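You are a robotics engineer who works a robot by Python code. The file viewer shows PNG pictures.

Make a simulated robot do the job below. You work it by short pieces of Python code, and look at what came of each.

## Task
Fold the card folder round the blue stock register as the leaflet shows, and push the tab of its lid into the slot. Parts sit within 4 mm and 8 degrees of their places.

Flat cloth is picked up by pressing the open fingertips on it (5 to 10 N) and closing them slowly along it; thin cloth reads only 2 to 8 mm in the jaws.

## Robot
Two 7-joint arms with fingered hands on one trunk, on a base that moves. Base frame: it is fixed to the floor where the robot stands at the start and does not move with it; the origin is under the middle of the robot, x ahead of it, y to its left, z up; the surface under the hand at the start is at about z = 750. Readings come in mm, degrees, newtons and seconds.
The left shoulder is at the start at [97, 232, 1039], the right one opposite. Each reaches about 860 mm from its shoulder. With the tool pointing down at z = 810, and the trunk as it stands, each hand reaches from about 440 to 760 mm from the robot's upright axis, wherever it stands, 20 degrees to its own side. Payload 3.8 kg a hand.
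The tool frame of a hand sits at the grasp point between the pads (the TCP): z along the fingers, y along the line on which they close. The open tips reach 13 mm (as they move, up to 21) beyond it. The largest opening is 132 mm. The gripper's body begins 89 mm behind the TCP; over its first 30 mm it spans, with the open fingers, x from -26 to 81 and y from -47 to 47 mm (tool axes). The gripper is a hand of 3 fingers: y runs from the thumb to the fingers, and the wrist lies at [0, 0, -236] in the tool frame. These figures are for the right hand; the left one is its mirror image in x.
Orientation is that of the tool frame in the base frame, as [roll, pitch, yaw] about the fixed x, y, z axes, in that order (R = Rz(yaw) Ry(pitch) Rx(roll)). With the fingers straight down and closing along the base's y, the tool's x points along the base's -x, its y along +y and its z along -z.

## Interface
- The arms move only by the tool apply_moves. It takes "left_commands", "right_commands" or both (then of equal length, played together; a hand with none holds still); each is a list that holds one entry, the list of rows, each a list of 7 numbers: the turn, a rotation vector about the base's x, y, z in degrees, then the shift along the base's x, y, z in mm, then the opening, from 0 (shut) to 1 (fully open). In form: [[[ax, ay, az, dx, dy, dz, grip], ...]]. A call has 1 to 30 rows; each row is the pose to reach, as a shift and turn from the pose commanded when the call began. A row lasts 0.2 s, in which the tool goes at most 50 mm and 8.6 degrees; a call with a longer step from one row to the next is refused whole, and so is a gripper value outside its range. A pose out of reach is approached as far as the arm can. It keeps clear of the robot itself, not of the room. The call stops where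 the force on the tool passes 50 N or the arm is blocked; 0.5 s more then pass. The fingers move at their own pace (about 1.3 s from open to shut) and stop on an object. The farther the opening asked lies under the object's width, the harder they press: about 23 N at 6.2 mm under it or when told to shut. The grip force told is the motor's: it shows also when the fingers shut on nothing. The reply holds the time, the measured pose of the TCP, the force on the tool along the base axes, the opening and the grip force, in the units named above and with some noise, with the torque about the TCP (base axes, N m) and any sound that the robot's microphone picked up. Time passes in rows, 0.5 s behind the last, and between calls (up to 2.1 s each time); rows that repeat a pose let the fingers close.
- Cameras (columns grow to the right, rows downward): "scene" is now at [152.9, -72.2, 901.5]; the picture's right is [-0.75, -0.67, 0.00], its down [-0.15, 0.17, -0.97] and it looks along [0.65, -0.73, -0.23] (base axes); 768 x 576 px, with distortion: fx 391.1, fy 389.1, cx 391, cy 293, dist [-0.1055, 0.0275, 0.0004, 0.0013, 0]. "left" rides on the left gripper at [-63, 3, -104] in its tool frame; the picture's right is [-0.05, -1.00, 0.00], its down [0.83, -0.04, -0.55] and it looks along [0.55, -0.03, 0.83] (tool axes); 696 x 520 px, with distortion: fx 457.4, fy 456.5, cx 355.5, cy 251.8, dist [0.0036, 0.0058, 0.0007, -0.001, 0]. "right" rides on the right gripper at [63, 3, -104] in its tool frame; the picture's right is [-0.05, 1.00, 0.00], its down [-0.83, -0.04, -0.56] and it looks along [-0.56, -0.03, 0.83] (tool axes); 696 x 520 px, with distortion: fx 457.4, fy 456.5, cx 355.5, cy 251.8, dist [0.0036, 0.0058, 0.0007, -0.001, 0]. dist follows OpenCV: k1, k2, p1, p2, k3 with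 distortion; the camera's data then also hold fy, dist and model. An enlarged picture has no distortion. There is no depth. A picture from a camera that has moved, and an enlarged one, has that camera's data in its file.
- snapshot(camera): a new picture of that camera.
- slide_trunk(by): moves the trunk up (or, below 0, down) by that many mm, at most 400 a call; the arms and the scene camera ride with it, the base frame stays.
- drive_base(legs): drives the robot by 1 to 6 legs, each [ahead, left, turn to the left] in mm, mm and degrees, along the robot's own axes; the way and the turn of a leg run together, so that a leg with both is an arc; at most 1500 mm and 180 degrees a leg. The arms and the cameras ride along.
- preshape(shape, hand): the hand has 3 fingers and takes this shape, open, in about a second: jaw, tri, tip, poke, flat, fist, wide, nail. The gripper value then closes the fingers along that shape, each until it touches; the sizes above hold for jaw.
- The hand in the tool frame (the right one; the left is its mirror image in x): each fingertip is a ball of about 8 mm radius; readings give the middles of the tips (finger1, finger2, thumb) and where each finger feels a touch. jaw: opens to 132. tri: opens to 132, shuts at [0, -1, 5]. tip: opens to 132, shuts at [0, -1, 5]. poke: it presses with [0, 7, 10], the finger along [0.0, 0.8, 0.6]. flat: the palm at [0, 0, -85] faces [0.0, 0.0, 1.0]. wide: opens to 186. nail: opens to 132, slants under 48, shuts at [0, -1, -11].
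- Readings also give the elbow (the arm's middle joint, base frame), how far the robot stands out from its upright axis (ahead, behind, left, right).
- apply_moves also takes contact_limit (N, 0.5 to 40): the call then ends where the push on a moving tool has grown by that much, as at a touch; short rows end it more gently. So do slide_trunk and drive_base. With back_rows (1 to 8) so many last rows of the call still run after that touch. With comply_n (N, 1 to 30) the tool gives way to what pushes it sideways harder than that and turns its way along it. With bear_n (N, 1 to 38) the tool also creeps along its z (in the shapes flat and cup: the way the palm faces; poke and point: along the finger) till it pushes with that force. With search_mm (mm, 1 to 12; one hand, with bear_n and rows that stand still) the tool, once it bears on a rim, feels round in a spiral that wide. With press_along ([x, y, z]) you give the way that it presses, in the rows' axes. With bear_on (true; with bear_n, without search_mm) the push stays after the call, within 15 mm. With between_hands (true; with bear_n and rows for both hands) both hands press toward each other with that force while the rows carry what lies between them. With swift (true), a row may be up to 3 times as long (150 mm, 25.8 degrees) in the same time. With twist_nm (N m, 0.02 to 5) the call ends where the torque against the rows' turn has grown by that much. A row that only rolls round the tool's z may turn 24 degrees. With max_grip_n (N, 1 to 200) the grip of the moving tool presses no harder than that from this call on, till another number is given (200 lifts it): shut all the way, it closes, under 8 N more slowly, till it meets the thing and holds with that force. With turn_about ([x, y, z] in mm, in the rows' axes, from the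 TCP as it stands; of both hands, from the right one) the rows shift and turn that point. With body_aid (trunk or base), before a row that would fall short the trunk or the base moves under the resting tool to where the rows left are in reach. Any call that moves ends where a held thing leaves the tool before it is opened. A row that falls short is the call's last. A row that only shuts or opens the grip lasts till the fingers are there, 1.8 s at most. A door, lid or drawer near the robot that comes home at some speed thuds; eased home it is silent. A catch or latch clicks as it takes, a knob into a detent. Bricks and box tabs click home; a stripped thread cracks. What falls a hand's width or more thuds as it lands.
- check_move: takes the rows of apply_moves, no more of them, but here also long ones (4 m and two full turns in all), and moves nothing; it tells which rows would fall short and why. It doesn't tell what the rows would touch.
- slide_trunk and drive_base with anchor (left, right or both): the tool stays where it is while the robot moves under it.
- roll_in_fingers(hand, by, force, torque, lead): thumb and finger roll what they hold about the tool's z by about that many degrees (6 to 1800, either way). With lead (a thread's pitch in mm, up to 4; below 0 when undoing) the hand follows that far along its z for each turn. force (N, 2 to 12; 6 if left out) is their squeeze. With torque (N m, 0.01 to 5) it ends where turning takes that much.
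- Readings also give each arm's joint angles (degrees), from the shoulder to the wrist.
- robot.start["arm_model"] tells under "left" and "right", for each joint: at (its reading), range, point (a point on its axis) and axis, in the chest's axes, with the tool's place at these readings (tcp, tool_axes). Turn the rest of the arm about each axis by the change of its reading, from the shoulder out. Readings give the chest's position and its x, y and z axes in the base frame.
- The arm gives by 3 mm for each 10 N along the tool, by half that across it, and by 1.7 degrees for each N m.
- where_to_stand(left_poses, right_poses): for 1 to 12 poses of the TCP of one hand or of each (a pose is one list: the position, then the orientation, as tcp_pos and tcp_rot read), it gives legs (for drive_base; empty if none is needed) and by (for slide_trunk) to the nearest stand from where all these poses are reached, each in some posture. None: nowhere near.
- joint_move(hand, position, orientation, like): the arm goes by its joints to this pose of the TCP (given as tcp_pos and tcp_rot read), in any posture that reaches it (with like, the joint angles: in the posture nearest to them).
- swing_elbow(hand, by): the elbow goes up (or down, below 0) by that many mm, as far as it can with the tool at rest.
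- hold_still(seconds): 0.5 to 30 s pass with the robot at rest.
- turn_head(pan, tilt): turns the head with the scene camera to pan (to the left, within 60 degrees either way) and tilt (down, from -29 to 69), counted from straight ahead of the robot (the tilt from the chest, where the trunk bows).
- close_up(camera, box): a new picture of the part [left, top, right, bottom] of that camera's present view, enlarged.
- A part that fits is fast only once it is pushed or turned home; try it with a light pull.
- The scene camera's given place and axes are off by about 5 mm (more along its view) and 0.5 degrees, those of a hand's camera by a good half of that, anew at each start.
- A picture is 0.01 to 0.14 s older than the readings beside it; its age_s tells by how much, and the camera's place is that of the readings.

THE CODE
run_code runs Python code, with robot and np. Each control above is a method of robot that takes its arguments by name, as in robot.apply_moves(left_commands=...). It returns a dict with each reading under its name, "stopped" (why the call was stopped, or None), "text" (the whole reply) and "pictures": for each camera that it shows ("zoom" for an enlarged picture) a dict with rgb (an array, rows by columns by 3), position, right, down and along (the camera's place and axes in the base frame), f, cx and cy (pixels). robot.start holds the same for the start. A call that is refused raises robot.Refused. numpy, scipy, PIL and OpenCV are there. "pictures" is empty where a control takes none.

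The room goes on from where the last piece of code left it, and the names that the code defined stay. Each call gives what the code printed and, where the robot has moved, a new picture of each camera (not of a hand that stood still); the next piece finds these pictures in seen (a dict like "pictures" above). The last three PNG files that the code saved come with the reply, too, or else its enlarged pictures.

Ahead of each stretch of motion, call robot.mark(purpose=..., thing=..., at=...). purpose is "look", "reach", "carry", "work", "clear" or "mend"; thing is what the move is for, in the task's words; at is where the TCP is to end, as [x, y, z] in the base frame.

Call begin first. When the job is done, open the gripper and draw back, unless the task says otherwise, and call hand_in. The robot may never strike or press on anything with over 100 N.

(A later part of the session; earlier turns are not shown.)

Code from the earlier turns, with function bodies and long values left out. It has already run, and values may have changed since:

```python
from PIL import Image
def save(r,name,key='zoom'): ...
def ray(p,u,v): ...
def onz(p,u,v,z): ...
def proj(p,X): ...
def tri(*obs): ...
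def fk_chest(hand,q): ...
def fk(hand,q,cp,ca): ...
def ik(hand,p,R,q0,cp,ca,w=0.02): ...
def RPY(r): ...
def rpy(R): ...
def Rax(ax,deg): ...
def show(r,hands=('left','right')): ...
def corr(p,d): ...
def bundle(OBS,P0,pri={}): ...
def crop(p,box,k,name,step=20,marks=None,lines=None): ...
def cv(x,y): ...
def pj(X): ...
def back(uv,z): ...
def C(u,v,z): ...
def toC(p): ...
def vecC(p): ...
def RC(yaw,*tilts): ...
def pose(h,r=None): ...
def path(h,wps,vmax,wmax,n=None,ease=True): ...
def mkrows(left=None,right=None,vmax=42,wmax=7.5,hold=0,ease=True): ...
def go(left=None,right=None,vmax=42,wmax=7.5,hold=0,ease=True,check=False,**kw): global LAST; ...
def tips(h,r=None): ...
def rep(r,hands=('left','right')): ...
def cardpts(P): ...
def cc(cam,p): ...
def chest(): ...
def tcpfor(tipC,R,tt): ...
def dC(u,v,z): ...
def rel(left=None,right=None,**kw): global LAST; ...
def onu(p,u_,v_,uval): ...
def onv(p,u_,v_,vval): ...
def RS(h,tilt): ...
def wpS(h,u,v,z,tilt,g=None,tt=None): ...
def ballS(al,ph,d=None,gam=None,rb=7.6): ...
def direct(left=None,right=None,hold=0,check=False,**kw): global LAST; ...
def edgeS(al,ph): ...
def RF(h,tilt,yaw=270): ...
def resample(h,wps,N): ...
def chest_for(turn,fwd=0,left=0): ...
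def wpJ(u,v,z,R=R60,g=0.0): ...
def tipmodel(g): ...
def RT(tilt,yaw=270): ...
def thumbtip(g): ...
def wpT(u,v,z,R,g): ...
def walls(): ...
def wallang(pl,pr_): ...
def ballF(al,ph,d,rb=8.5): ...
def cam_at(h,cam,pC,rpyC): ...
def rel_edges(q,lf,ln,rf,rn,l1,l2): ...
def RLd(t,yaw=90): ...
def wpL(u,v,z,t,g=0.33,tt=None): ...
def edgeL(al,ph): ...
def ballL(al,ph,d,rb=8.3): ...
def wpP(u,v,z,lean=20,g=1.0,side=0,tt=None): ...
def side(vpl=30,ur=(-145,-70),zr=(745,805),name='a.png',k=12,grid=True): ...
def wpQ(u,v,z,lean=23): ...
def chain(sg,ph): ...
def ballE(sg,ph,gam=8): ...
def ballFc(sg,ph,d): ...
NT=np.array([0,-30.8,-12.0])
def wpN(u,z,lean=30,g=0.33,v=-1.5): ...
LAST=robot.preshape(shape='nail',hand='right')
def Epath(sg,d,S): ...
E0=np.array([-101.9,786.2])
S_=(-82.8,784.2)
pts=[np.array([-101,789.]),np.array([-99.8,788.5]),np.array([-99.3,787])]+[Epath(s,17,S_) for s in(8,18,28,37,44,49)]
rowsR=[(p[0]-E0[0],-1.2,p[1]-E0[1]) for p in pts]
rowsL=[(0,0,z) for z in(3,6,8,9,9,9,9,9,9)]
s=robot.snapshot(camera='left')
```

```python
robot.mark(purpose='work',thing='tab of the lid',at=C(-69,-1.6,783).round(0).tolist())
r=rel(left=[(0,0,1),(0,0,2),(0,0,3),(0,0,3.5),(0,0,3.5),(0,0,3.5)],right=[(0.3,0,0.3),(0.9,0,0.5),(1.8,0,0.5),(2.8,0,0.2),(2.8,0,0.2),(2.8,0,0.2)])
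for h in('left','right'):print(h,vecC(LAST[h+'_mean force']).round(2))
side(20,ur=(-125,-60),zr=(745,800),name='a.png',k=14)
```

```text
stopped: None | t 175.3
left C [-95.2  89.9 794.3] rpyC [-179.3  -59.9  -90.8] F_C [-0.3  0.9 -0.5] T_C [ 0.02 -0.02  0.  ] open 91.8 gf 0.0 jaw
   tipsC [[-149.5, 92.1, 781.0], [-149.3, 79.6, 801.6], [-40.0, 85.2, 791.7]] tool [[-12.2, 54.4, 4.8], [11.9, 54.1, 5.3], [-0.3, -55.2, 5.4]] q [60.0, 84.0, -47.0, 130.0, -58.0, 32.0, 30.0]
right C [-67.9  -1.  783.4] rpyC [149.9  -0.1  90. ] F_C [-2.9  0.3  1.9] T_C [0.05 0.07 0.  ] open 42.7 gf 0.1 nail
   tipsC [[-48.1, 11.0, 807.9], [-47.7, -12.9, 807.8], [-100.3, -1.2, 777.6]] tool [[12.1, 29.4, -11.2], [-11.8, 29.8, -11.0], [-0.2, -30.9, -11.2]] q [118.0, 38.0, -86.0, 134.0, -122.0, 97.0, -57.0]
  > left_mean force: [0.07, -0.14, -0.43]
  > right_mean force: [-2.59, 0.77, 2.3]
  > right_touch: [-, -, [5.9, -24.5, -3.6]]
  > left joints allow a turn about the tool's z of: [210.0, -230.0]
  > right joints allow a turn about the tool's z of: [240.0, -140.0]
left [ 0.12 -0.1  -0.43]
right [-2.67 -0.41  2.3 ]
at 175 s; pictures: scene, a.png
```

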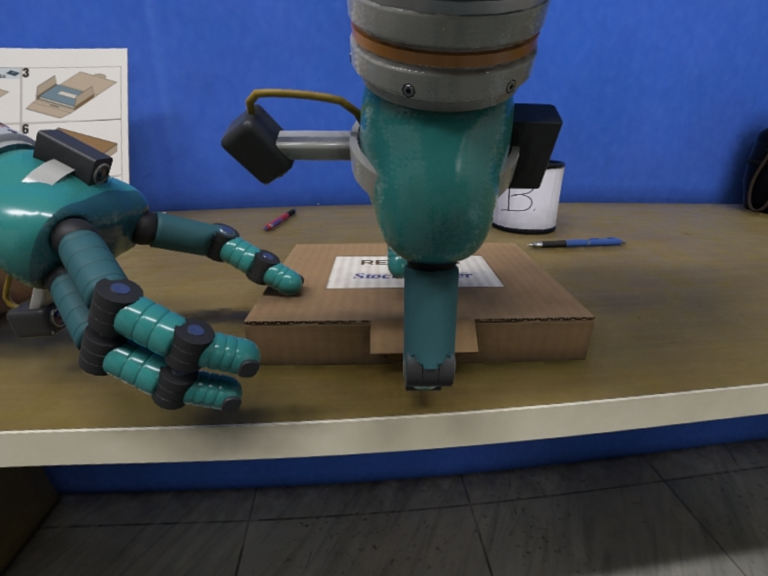

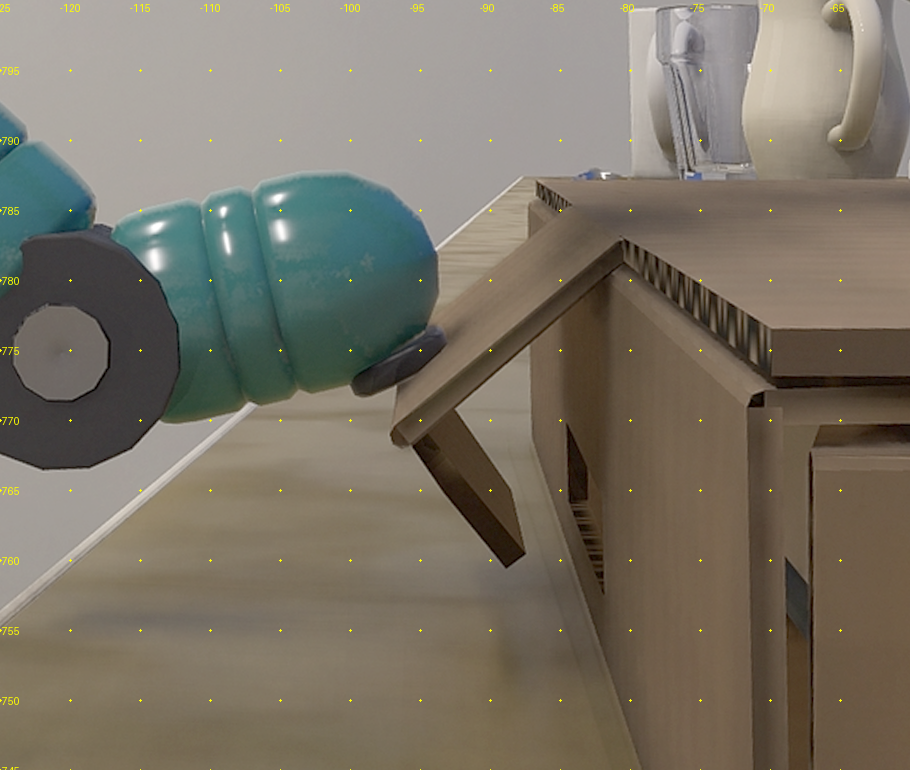

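```python
robot.mark(purpose='work',thing='tab of the lid',at=C(-68,-1,779).round(0).tolist())
r=rel(left=[(0,0,0.5),(0,0,1),(0,0,1.5),(0,0,1.8),(0,0,1.8),(0,0,1.8)],right=[(0,0,-1),(0,0,-2.3),(0,0,-3.5),(0,0,-4.3),(0,0,-4.3),(0,0,-4.3)])
for h in('left','right'):print(h,vecC(LAST[h+'_mean force']).round(2))
side(20,ur=(-115,-60),zr=(745,795),name='a.png',k=16)
```

```text
stopped: None | t 177.0
left C [-95.8  90.9 796.1] rpyC [-179.2  -59.9  -90.8] F_C [-0.2  0.1  0.1] T_C [-0.   -0.01 -0.01] open 91.8 gf 0.3 jaw
   tipsC [[-150.1, 93.0, 782.8], [-150.0, 80.5, 803.4], [-40.6, 86.3, 793.5]] tool [[-12.2, 54.4, 4.8], [11.9, 54.1, 5.3], [-0.3, -55.2, 5.4]] q [60.0, 84.0, -47.0, 130.0, -58.0, 32.0, 31.0]
right C [-68.2  -2.1 779.5] rpyC [149.9  -0.1  89.9] F_C [-1.  -1.1  4.1] T_C [0.04 0.06 0.  ] open 42.7 gf 0.1 nail
   tipsC [[-48.3, 9.9, 804.0], [-47.9, -14.0, 803.9], [-100.1, -1.7, 774.9]] tool [[12.1, 29.4, -11.2], [-11.8, 29.8, -11.0], [0.4, -29.9, -12.0]] q [117.0, 38.0, -86.0, 134.0, -123.0, 97.0, -57.0]
  > left_mean force: [0.16, -0.15, 0.31]
  > right_mean force: [-1.45, 0.46, 3.43]
  > right_touch: [-, -, [4.7, -24.0, -2.3]]
  > left joints allow a turn about the tool's z of: [220.0, -230.0]
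  > right joints allow a turn about the tool's z of: [240.0, -140.0]
left [ 0.21 -0.07  0.31]
right [-1.51 -0.2   3.43]
at 177 s; pictures: scene, right, a.png
```

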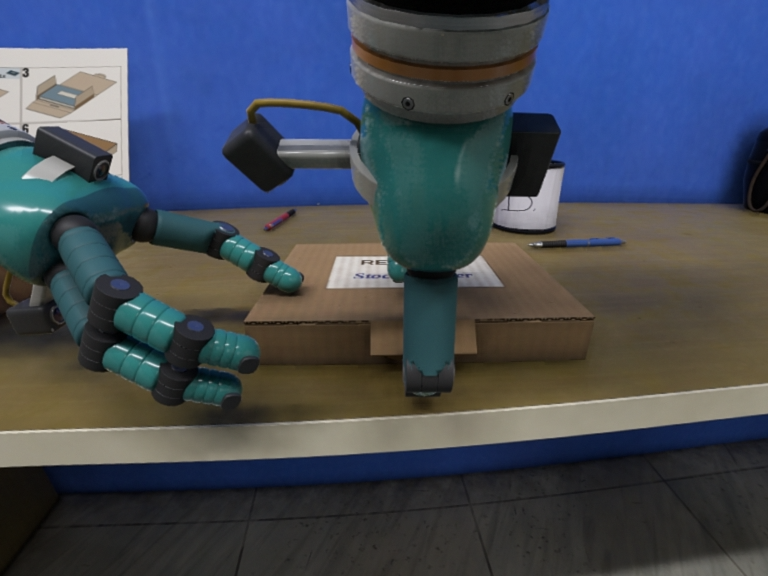

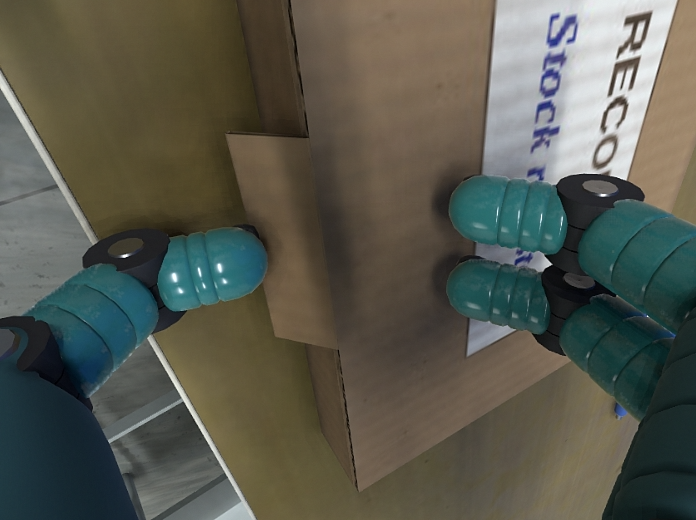

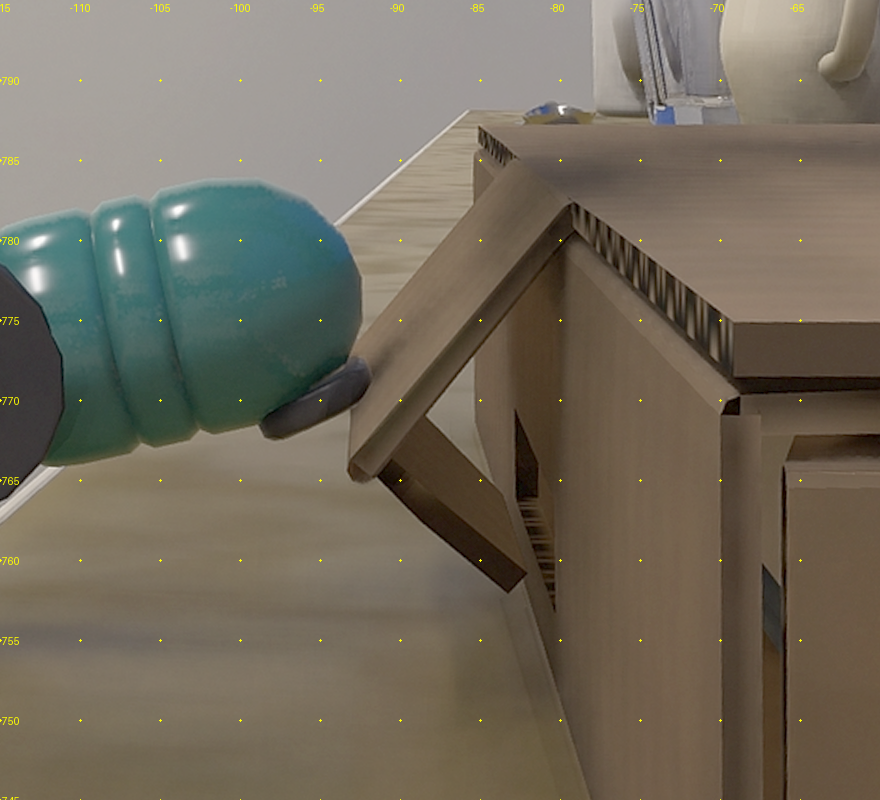

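```python
robot.mark(purpose='work',thing='tab of the lid',at=C(-66,-2,783).round(0).tolist())
r=rel(right=[(0.4,0,1),(0.9,0,2),(1.4,0,3),(1.9,0,4),(1.9,0,4),(1.9,0,4)])
for h in('left','right'):print(h,vecC(LAST[h+'_mean force']).round(2))
side(20,ur=(-115,-60),zr=(745,795),name='a.png',k=16)
```

```text
stopped: None | t 178.5
right C [-66.1  -1.5 782.3] rpyC [149.9   0.   90. ] F_C [-2.1 -0.7  0.9] T_C [0.   0.02 0.  ] open 42.8 gf 0.0 nail
   tipsC [[-46.2, 10.6, 806.7], [-45.8, -13.3, 806.8], [-99.1, -1.2, 776.8]] tool [[12.1, 29.4, -11.2], [-11.8, 29.8, -11.0], [0.3, -31.3, -11.8]] q [118.0, 38.0, -87.0, 134.0, -122.0, 96.0, -57.0]
  > left_mean force: [-0.1, 0.0, 0.06]
  > right_mean force: [-1.42, 1.07, 0.67]
  > right_touch: [-, -, [4.7, -25.9, -3.1]]
  > right joints allow a turn about the tool's z of: [240.0, -140.0]
left [-0.09 -0.04  0.06]
right [-1.74  0.36  0.67]
at 179 s; pictures: scene, a.png
```

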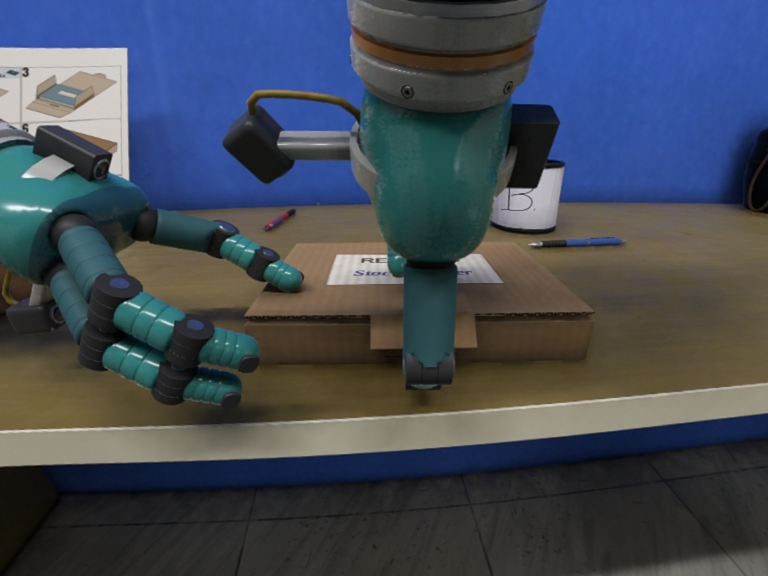

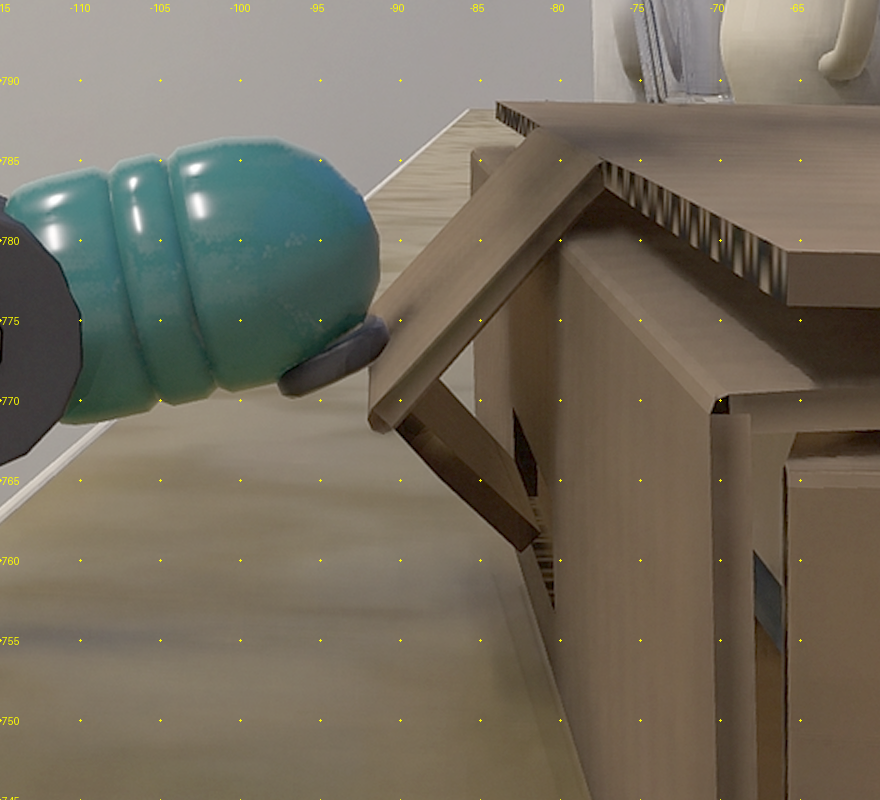

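```python
robot.mark(purpose='work',thing='tab of the lid',at=C(-62,-1.5,780).round(0).tolist())
r=rel(right=[(1,0,-0.3),(2,0,-0.7),(3.2,0,-1.3),(4.2,0,-2),(4.2,0,-2),(4.2,0,-2)])
for h in('left','right'):print(h,vecC(LAST[h+'_mean force']).round(2))
side(20,ur=(-115,-60),zr=(745,795),name='a.png',k=16)
```

```text
stopped: None | t 180.0
right C [-63.2  -1.6 780.2] rpyC [149.9   0.   90. ] F_C [-2.7  0.2  0.8] T_C [-0.    0.08 -0.02] open 42.4 gf 0.0 nail
   tipsC [[-43.4, 10.5, 804.6], [-43.0, -13.4, 804.7], [-95.0, -1.5, 775.6]] tool [[12.1, 29.4, -11.2], [-11.8, 29.8, -11.0], [0.1, -29.8, -11.9]] q [118.0, 38.0, -87.0, 133.0, -122.0, 96.0, -58.0]
  > left_mean force: [0.3, -0.24, 0.26]
  > left_touch: [-, -, [-5.7, -60.6, 11.0]]
  > right_mean force: [-2.77, 0.81, 0.97]
  > right_touch: [-, -, [4.4, -24.2, -2.7]]
  > right joints allow a turn about the tool's z of: [240.0, -140.0]
left [ 0.37 -0.09  0.26]
right [-2.85 -0.45  0.97]
at 180 s; pictures: scene, right, a.png
```

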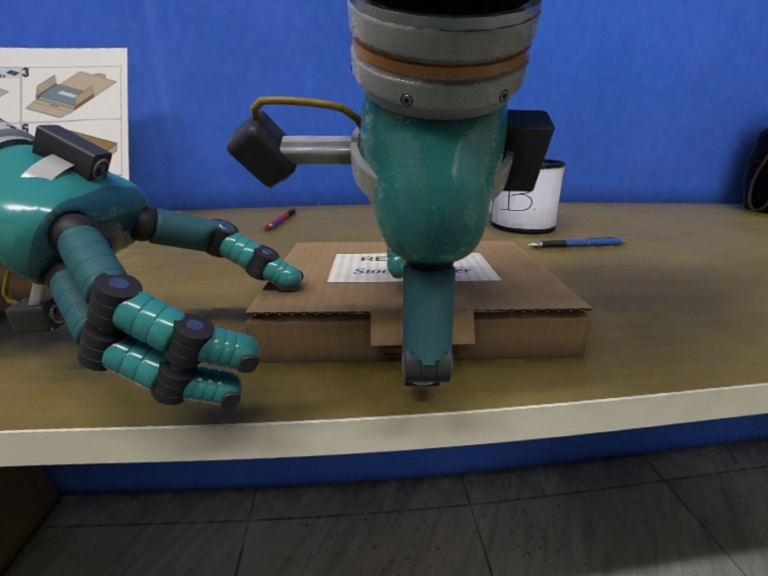

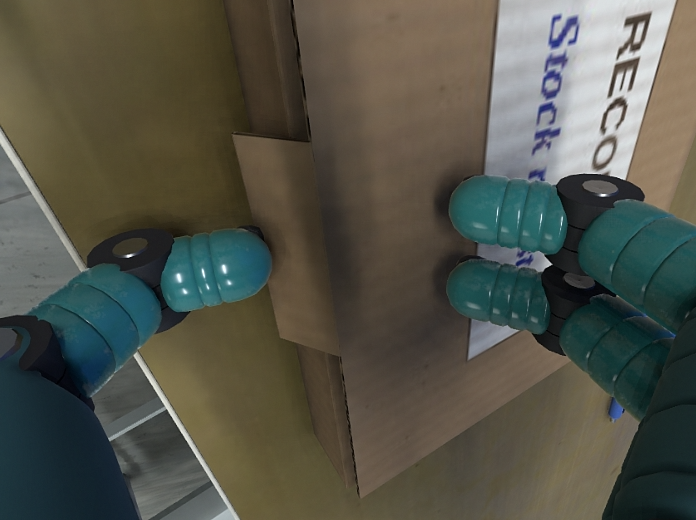

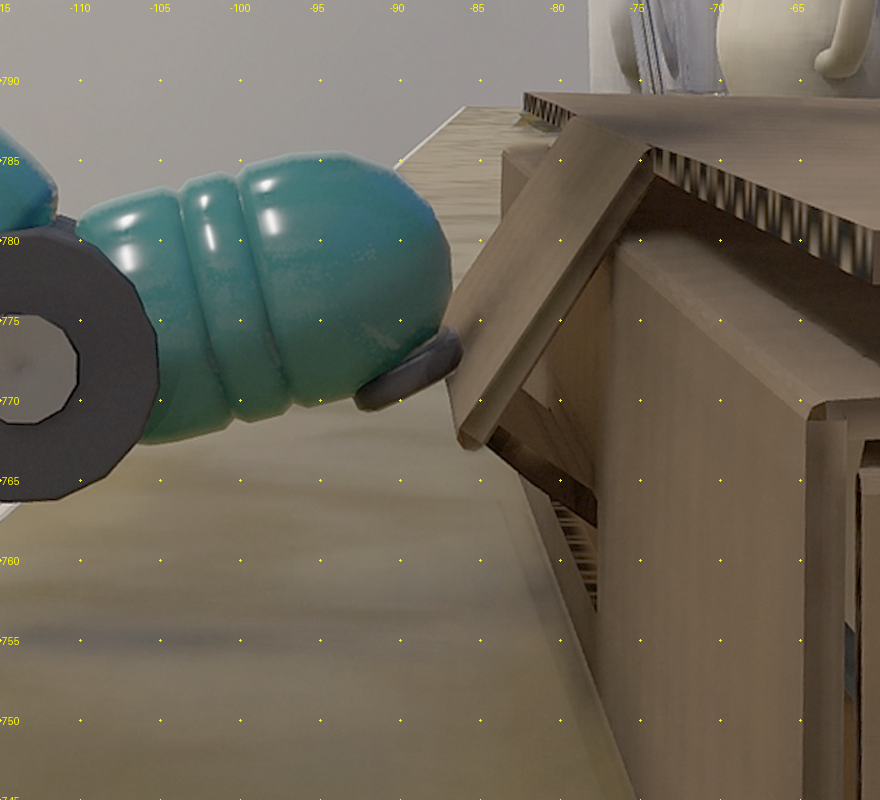

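```python
robot.mark(purpose='work',thing='tab of the lid',at=C(-62.5,-1.5,777).round(0).tolist())
r=rel(left=[(-0.3,0,-1.5),(-0.9,0,-3),(-1.8,0,-4.5),(-2.6,0,-6),(-2.6,0,-6),(-2.6,0,-6)],right=[(0.1,0,-0.8),(0.3,0,-1.7),(0.5,0,-2.5),(0.7,0,-3),(0.7,0,-3),(0.7,0,-3)])
for h in('left','right'):print(h,vecC(LAST[h+'_mean force']).round(2))
side(20,ur=(-110,-55),zr=(745,795),name='a.png',k=16)
```

```text
stopped: None | t 181.5
left C [-97.2  89.4 791.6] rpyC [-177.3  -60.2  -92.6] F_C [-0.9  1.8  6.6] T_C [-0.04 -0.46  0.08] open 92.2 gf 0.1 jaw
   tipsC [[-151.3, 91.5, 777.4], [-151.5, 79.1, 798.0], [-41.0, 85.2, 791.0]] tool [[-12.2, 54.4, 4.8], [11.9, 54.1, 5.3], [0.3, -56.2, 4.4]] q [59.0, 84.0, -47.0, 131.0, -59.0, 31.0, 30.0]
right C [-62.7  -1.5 776.4] rpyC [149.9   0.   90. ] F_C [-2.1 -0.2  2.2] T_C [0.   0.04 0.04] open 42.8 gf 0.0 nail
   tipsC [[-42.9, 10.6, 800.8], [-42.4, -13.3, 800.9], [-94.9, -1.9, 771.1]] tool [[12.1, 29.4, -11.2], [-11.8, 29.8, -11.0], [-0.4, -30.5, -11.6]] q [118.0, 38.0, -87.0, 133.0, -123.0, 96.0, -58.0]
  > left_mean force: [0.07, 0.55, 7.72]
  > left_touch: [-, -, [-4.3, -61.8, 12.7]]
  > right_mean force: [-2.7, 1.18, 2.01]
  > right_touch: [-, -, [6.1, -24.9, -2.9]]
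  > left joints allow a turn about the tool's z of: [210.0, -240.0]
  > right joints allow a turn about the tool's z of: [240.0, -140.0]
left [-0.17  0.53  7.72]
right [-2.95 -0.08  2.01]
at 182 s; pictures: scene, left, a.png
```

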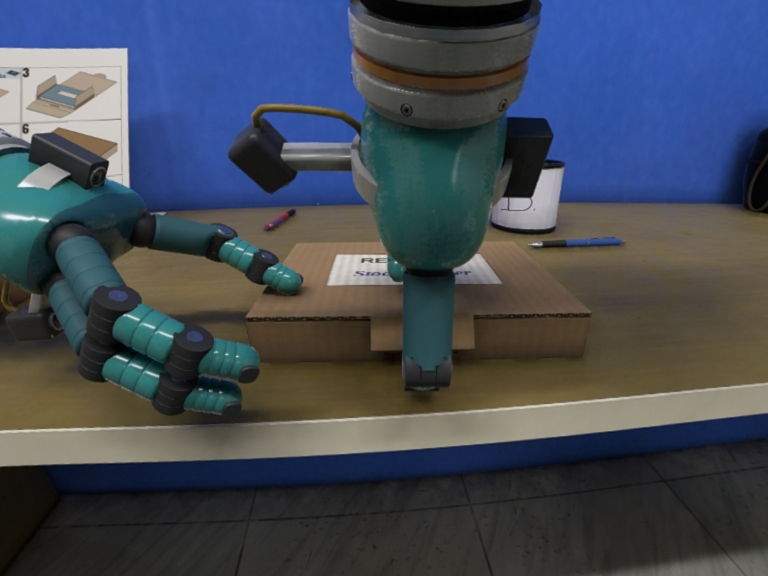

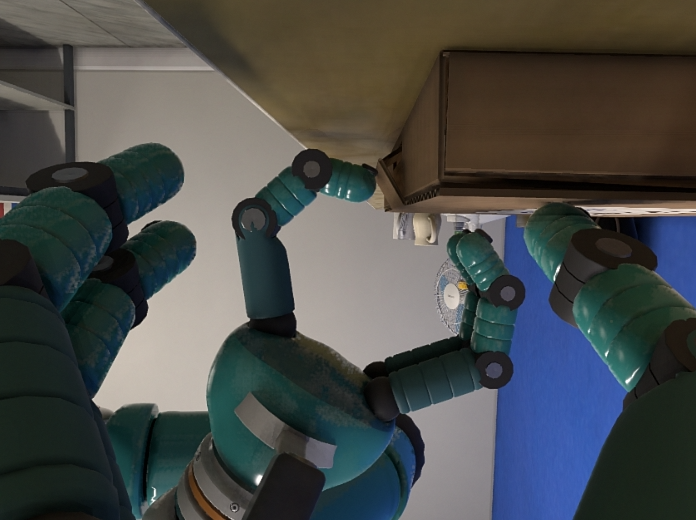

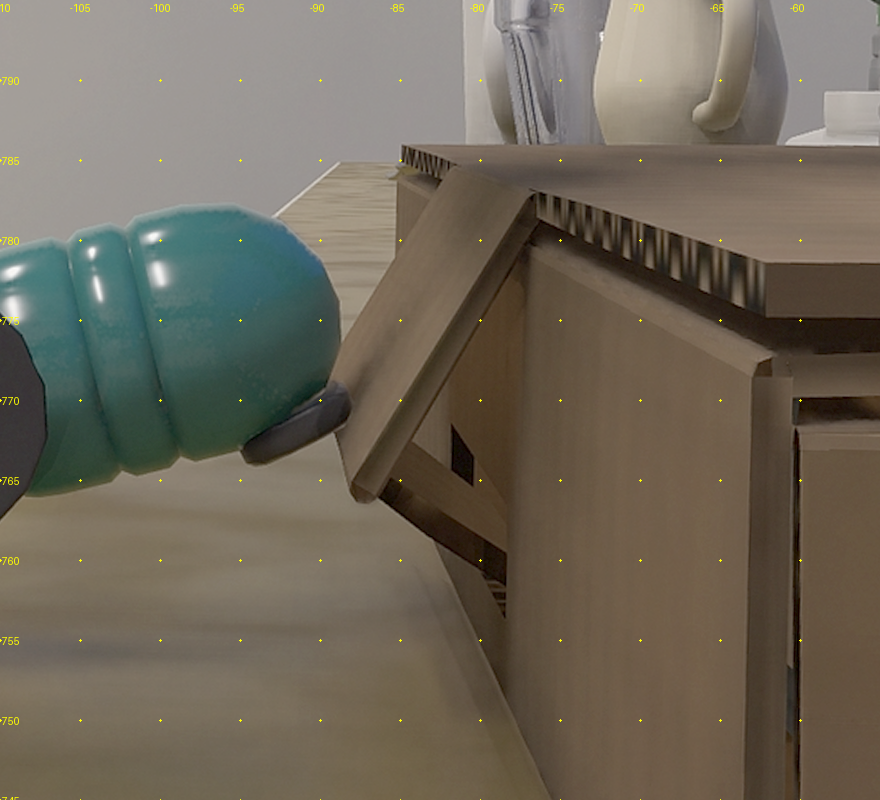

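```python
robot.mark(purpose='work',thing='tab of the lid',at=C(-54,-1.5,774).round(0).tolist())
r=rel(left=[(-0.6,0,0),(-1.2,0,0),(-1.8,0,0),(-1.8,0,0),(-1.8,0,0)],bear_n=14,bear_on=True,press_along=[0,0,-1])
r=rel(right=[(1.5,0,-0.6),(3,0,-1.1),(4.5,0,-1.5),(6,0,-1.8),(7.5,0,-2),(9,0,-2),(9,0,-2),(9,0,-2)],contact_limit=7)
for h in('left','right'):print(h,vecC(LAST[h+'_contact_force']).round(2))
side(20,ur=(-110,-55),zr=(745,795),name='a.png',k=16)
```

```text
stopped: None | t 182.7
left C [-99.   90.2 790.5] rpyC [-175.6  -60.3  -93.9] F_C [-0.5  2.3 12.9] T_C [-0.1  -0.8   0.13] open 91.7 gf 0.0 jaw
   tipsC [[-152.9, 92.1, 775.5], [-153.4, 79.8, 796.2], [-42.8, 86.2, 790.7]] tool [[-12.2, 54.4, 4.8], [11.9, 54.1, 5.3], [0.3, -56.2, 4.4]] q [59.0, 84.0, -47.0, 131.0, -59.0, 30.0, 29.0]
  > left_mean force: [0.11, 1.72, 13.26]
  > left_still pressing with: 14
  > left_touch: [-, -, [-5.0, -62.1, 12.9]]
  > right_mean force: [-2.09, 0.89, 1.23]
  > right_touch: [-, -, [4.5, -26.2, -1.8]]
  > left joints allow a turn about the tool's z of: [210.0, -240.0]
stopped: None | t 184.6
right C [-56.1  -1.7 775.7] rpyC [150.2   0.   90.2] F_C [-5.6 -0.6 -0.8] T_C [ 0.    0.09 -0.01] open 46.2 gf 0.0 nail
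   tipsC [[-36.2, 10.5, 800.0], [-35.7, -13.4, 800.1], [-89.3, -2.4, 769.0]] tool [[12.1, 29.4, -11.2], [-11.8, 29.8, -11.0], [-0.6, -32.1, -10.7]] q [118.0, 39.0, -87.0, 132.0, -123.0, 94.0, -60.0]
  > left_mean force: [0.31, 1.76, 13.18]
  > left_still pressing with: 14
  > left_touch: [-, -, [-5.1, -61.3, 13.1]]
  > right_mean force: [-5.89, 2.34, 0.64]
  > right_touch: [-, -, [5.3, -26.5, -2.2]]
  > right joints allow a turn about the tool's z of: [250.0, -140.0]
  > heard: click
left [-0.25  0.77 12.6 ]
right [-5.56 -0.63 -0.8 ]
at 185 s; pictures: scene, right, a.png
```

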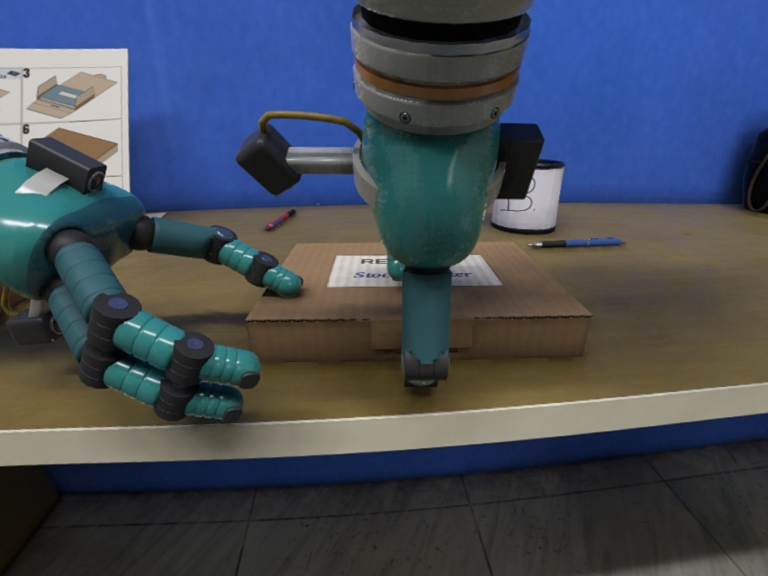

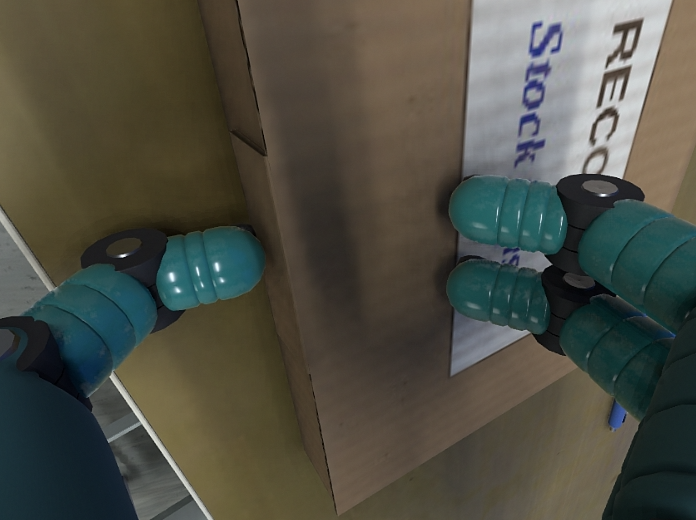

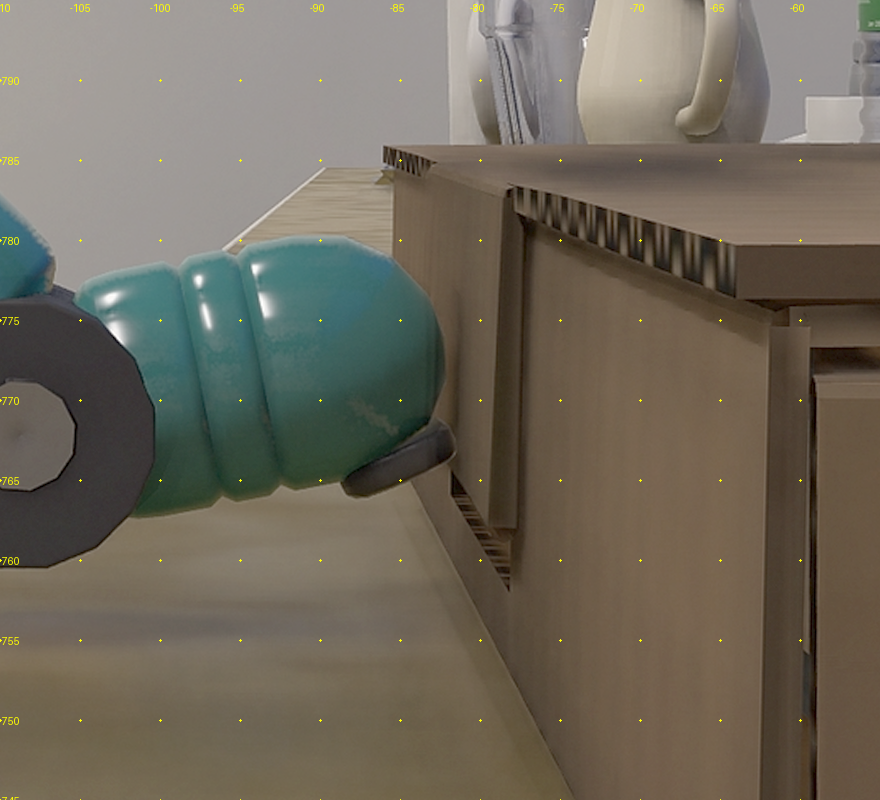

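```python
robot.mark(purpose='clear',thing='tab of the lid',at=C(-70,-1.5,779).round(0).tolist())
r=rel(right=[(-3,0,0),(-8,0,1),(-14,0,3),(-16,0,4)])
side(20,ur=(-110,-55),zr=(745,795),name='a.png',k=16)
```

```text
stopped: None | t 185.7
right C [-67.6  -2.3 779.4] rpyC [149.7  -0.1  89.9] F_C [0.1 0.3 0.3] T_C [ 0.01 -0.02  0.02] open 42.0 gf 0.0 nail
   tipsC [[-47.9, 9.7, 803.9], [-47.5, -14.2, 803.9], [-99.9, -2.4, 774.7]] tool [[12.1, 29.4, -11.2], [-11.8, 29.8, -11.0], [-0.1, -30.2, -12.2]] q [118.0, 38.0, -87.0, 134.0, -122.0, 97.0, -57.0]
  > left_still pressing with: 14
  > left_touch: [-, -, [-4.5, -61.1, 13.2]]
  > right joints allow a turn about the tool's z of: [240.0, -140.0]
at 186 s; pictures: scene, right, a.png
```

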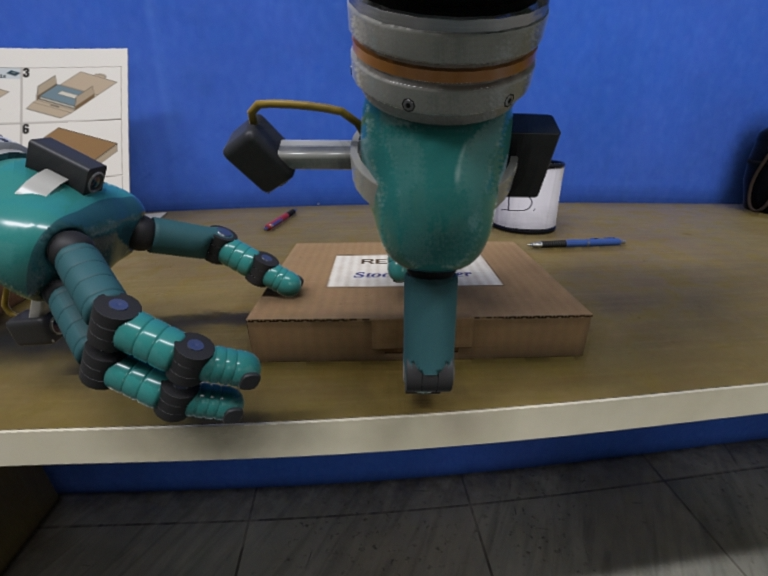

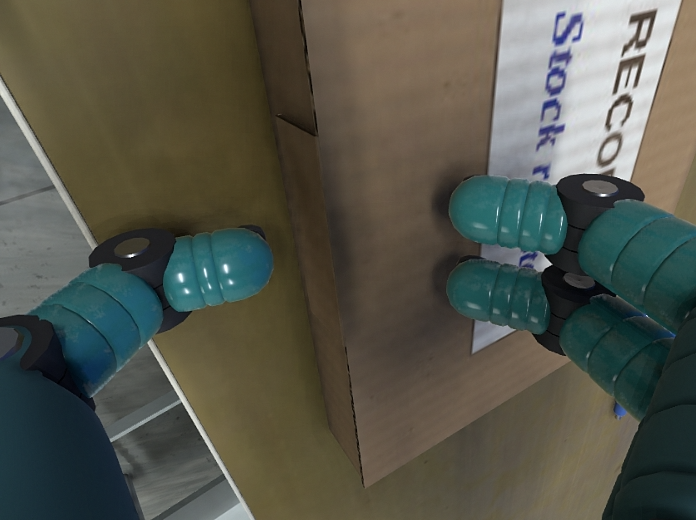

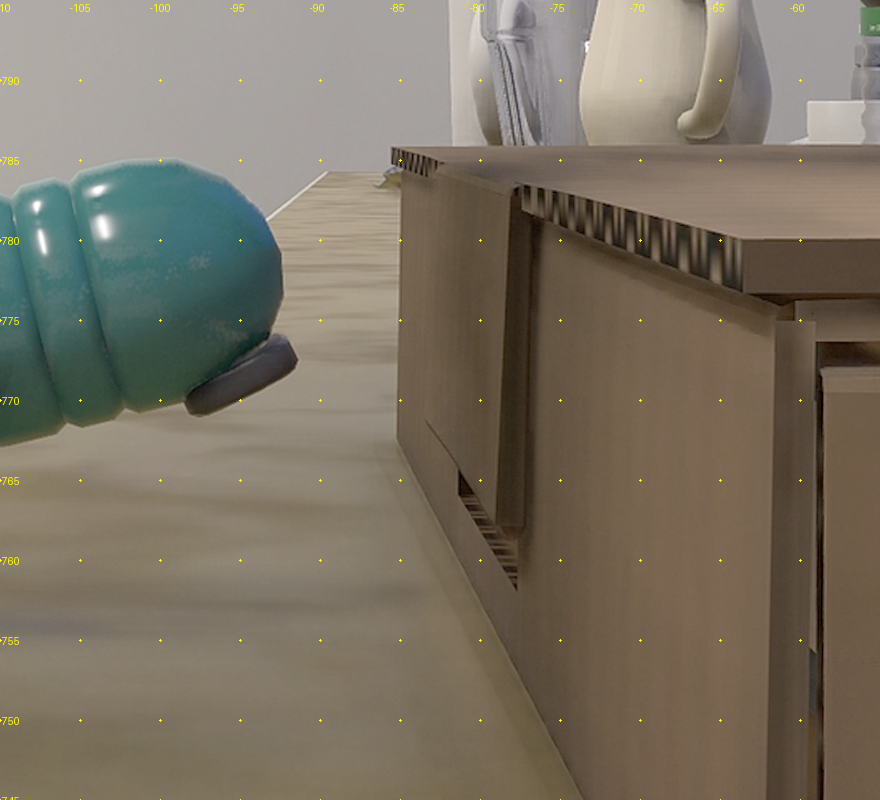

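```python
robot.mark(purpose='clear',thing='lid of the card folder',at=C(-99,90,802).round(0).tolist())
r=rel(left=[(0,0,3),(0,0,6),(0,0,9),(0,0,12),(0,0,14),(0,0,14),(0,0,14),(0,0,14)])
side(20,ur=(-110,-55),zr=(745,795),name='a.png',k=16)
side(109,ur=(-95,25),zr=(740,800),name='b.png',k=8)
```

```text
stopped: None | t 187.4
left C [-99.6  90.4 799.1] rpyC [-179.4  -60.   -90.8] F_C [-0.4 -0.2  0. ] T_C [0.   0.   0.02] open 91.7 gf 0.1 jaw
   tipsC [[-153.9, 92.6, 785.8], [-153.8, 80.1, 806.5], [-44.8, 86.2, 796.9]] tool [[-12.2, 54.4, 4.8], [11.9, 54.1, 5.3], [-0.2, -54.8, 4.7]] q [60.0, 85.0, -46.0, 132.0, -58.0, 32.0, 31.0]
  > left_mean force: [0.31, 0.08, 0.32]
  > right_mean force: [0.19, -0.15, -0.15]
  > left joints allow a turn about the tool's z of: [220.0, -230.0]
at 187 s; pictures: scene, left, a.png, b.png
```

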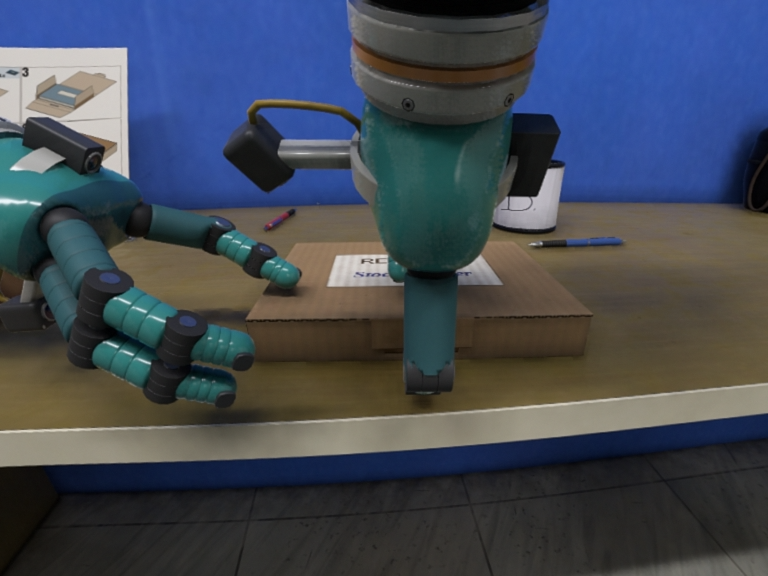

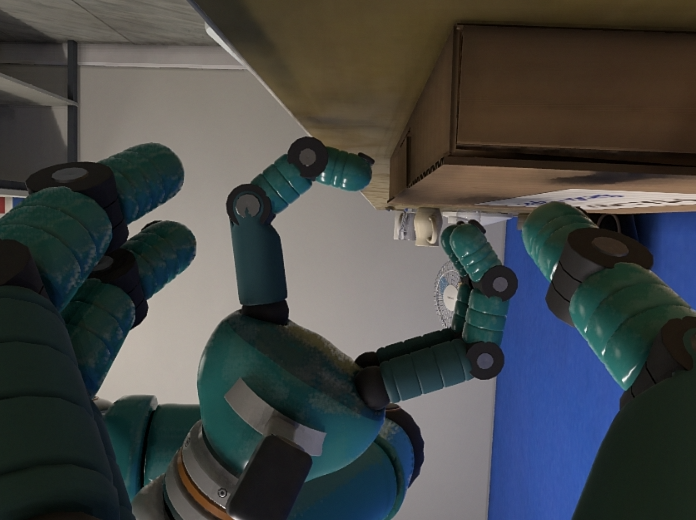

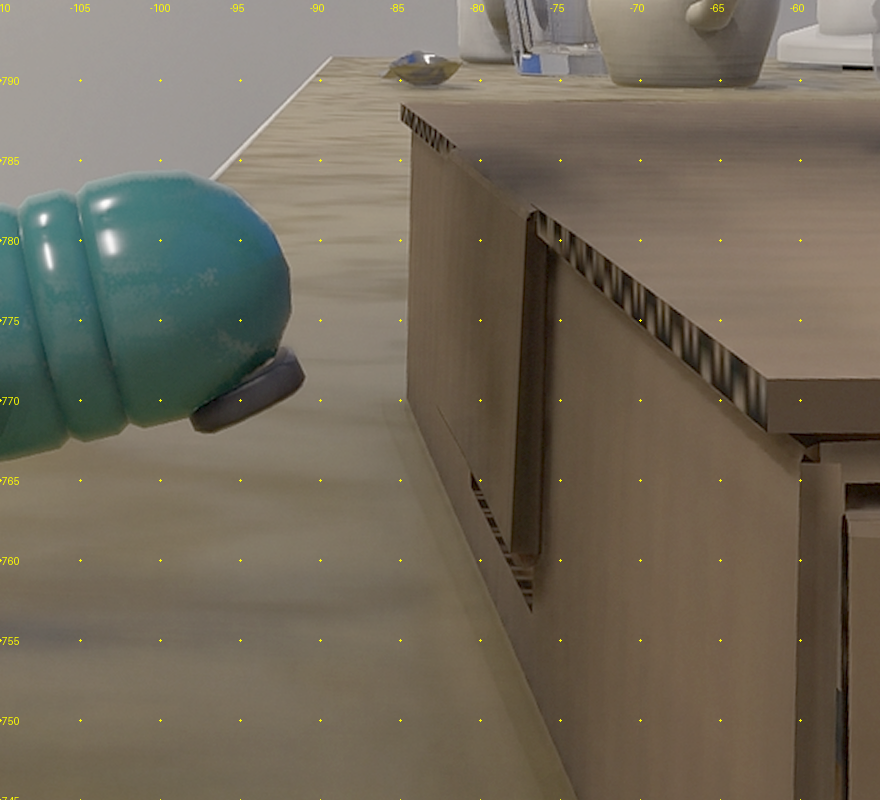

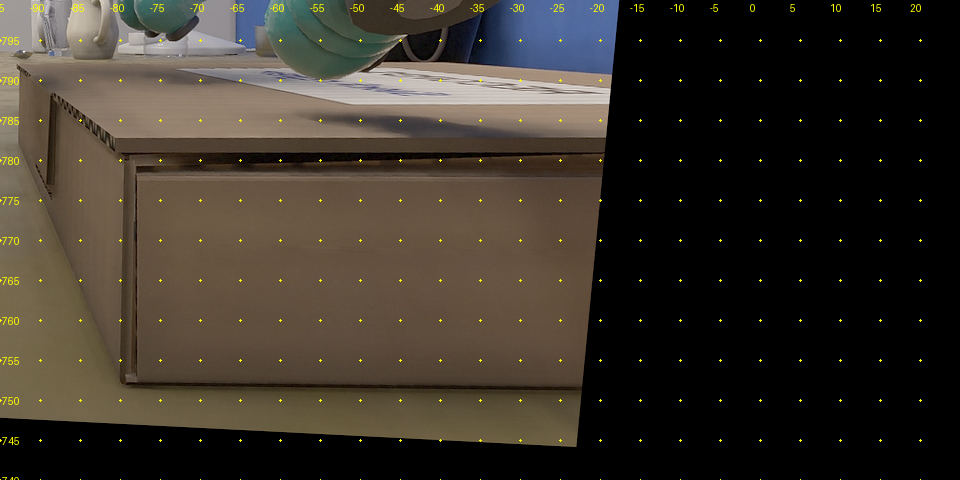

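```python
pL,RL=pose('left');pR,RR=pose('right')
WL=[(C(-101,105,822),RL,0.7),(C(-105,185,885),RL,1.0)]
WR=[(C(-74,-6,815),RR,0.33),(C(-80,-140,890),RR,1.0)]
go(left=WL,right=WR,check=True)
print(toC(np.array(LAST['left_elbow'])),toC(np.array(LAST['right_elbow'])))
s=robot.snapshot(camera='scene')['pictures']['scene'];print(toC(s['position']))
Image.fromarray(s['rgb']).save('a.png')
```

```text
7 rows: right hand would fall short: row 4, 5, 6, 7 (row 4: joint 4, 6 at its end (1 is at the shoulder); short by 15.0 mm and 0.0 degrees; the last pose is in reach with the trunk moved by -50.0 mm; with body_aid the robot looks for a place from which the rows are in reach)
left fingertips at the last pose, as now bent (base frame): [[267.0, -441.0, 871.0], [262.0, -451.0, 892.0], [363.0, -492.0, 883.0]]
right fingertips at the last pose, as now bent (base frame): [[221.0, -766.0, 915.0], [212.0, -788.0, 915.0], [169.0, -755.0, 885.0]]
[-255.59  539.63  982.1 ] [ -55.36 -265.65 1041.2 ]
[-290.14    7.58  887.5 ]
at 187 s; pictures: scene, a.png
```

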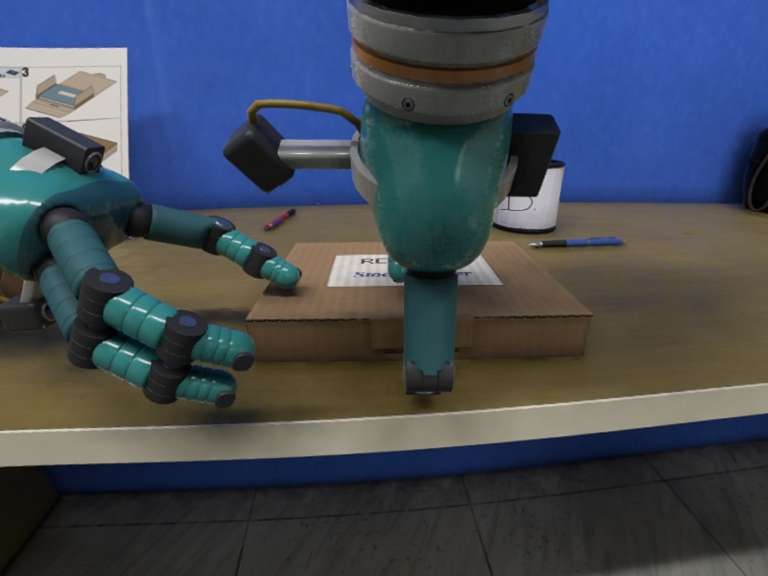

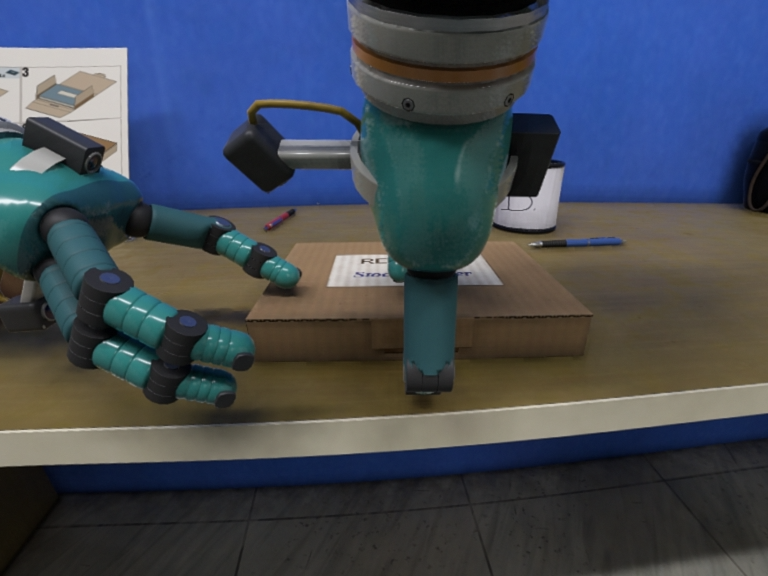

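```python
for (u,v,z,lean) in [(-60,-60,890,5),(-60,-120,890,0),(-70,-20,890,10),(-40,-140,890,0),(-60,-100,880,10)]:
    R2=RC(90,([0,1,0],-lean))
    WR=[(C(-72,-4,812),RR,0.33),(C(u,v,z),R2,1.0)]
    print((u,v,z,lean),end=' ');go(left=WL,right=WR,check=True)
```

```text
(-60, -60, 890, 5) 7 rows: every row is in reach
left fingertips at the last pose, as now bent (base frame): [[267.0, -441.0, 871.0], [262.0, -451.0, 892.0], [363.0, -492.0, 883.0]]
right fingertips at the last pose, as now bent (base frame): [[281.0, -706.0, 904.0], [272.0, -728.0, 904.0], [222.0, -691.0, 900.0]]
(-60, -120, 890, 0) 7 rows: every row is in reach
left fingertips at the last pose, as now bent (base frame): [[267.0, -441.0, 871.0], [262.0, -451.0, 892.0], [363.0, -492.0, 883.0]]
right fingertips at the last pose, as now bent (base frame): [[256.0, -761.0, 901.0], [247.0, -783.0, 901.0], [197.0, -746.0, 903.0]]
(-70, -20, 890, 10) 6 rows: every row is in reach
left fingertips at the last pose, as now bent (base frame): [[267.0, -441.0, 871.0], [262.0, -451.0, 892.0], [363.0, -492.0, 883.0]]
right fingertips at the last pose, as now bent (base frame): [[288.0, -665.0, 906.0], [278.0, -687.0, 906.0], [229.0, -650.0, 897.0]]
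(-40, -140, 890, 0) 7 rows: every row is in reach
left fingertips at the last pose, as now bent (base frame): [[267.0, -441.0, 871.0], [262.0, -451.0, 892.0], [363.0, -492.0, 883.0]]
right fingertips at the last pose, as now bent (base frame): [[266.0, -787.0, 901.0], [257.0, -809.0, 901.0], [206.0, -772.0, 903.0]]
(-60, -100, 880, 10) 6 rows: every row is in reach
left fingertips at the last pose, as now bent (base frame): [[267.0, -441.0, 871.0], [262.0, -451.0, 892.0], [363.0, -492.0, 883.0]]
right fingertips at the last pose, as now bent (base frame): [[263.0, -741.0, 896.0], [253.0, -764.0, 896.0], [204.0, -727.0, 887.0]]
at 187 s; pictures: scene
```

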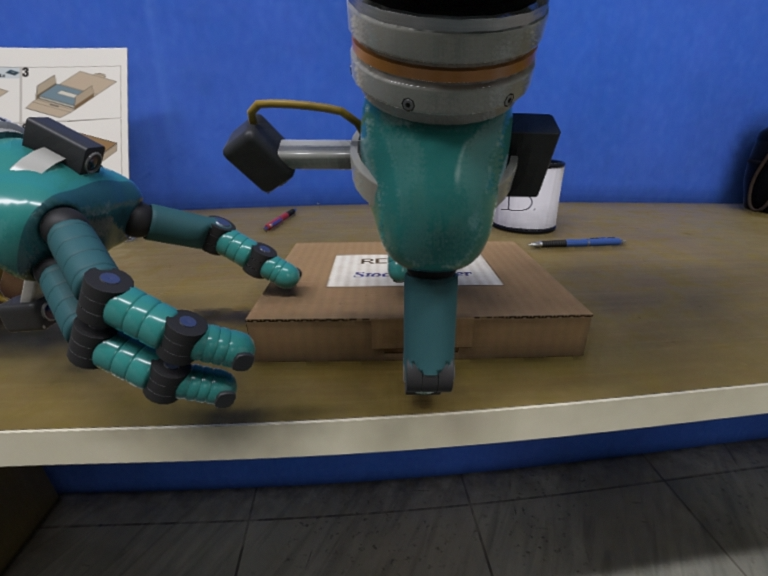

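```python
R2=RC(90,([0,1,0],-3))
WR=[(C(-72,-4,812),RR,0.33),(C(-60,-100,895),R2,1.0)]
go(left=WL,right=WR,check=True)
robot.mark(purpose='clear',thing='card folder',at=C(-60,-100,895).round(0).tolist())
r=go(left=WL,right=WR,hold=2)
save(robot.close_up(camera='scene',box=[225,215,615,385]),'a.png')
```

```text
7 rows: every row is in reach
left fingertips at the last pose, as now bent (base frame): [[267.0, -441.0, 871.0], [262.0, -451.0, 892.0], [363.0, -492.0, 883.0]]
right fingertips at the last pose, as now bent (base frame): [[264.0, -742.0, 908.0], [255.0, -764.0, 908.0], [205.0, -728.0, 906.0]]
stopped: None | t 189.5
left C [-105.4  185.   884.9] rpyC [-179.4  -60.   -90.8] F_C [-0.4 -0.1  0.3] T_C [-0.02  0.01 -0.01] open 131.6 gf 0.0 jaw
   tipsC [[-179.4, 186.7, 871.5], [-180.0, 175.1, 892.8], [-30.9, 179.8, 882.6]] tool [[-11.9, 74.1, 5.4], [12.3, 74.5, 4.8], [0.1, -74.5, 5.5]] q [40.0, 115.0, -26.0, 129.0, -8.0, 43.0, -8.0]
right C [-60.  -98.1 894.7] rpyC [177.3  -0.2  90.1] F_C [0.1 0.5 0.3] T_C [ 0.   -0.01  0.01] open 131.6 gf 0.0 nail
   tipsC [[14.6, -86.2, 893.4], [14.5, -110.0, 893.4], [-134.7, -98.0, 886.7]] tool [[11.7, 74.4, 4.9], [-12.1, 74.3, 4.8], [0.2, -75.0, 4.5]] q [121.0, 64.0, -66.0, 124.0, -77.0, 94.0, -92.0]
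  > left_mean force: [-0.1, -0.12, -0.09]
  > right_mean force: [0.2, -0.3, -0.14]
  > left joints allow a turn about the tool's z of: [160.0, -220.0]
  > right joints allow a turn about the tool's z of: [270.0, -80.0]
at 190 s; pictures: scene, right, left, a.png
```

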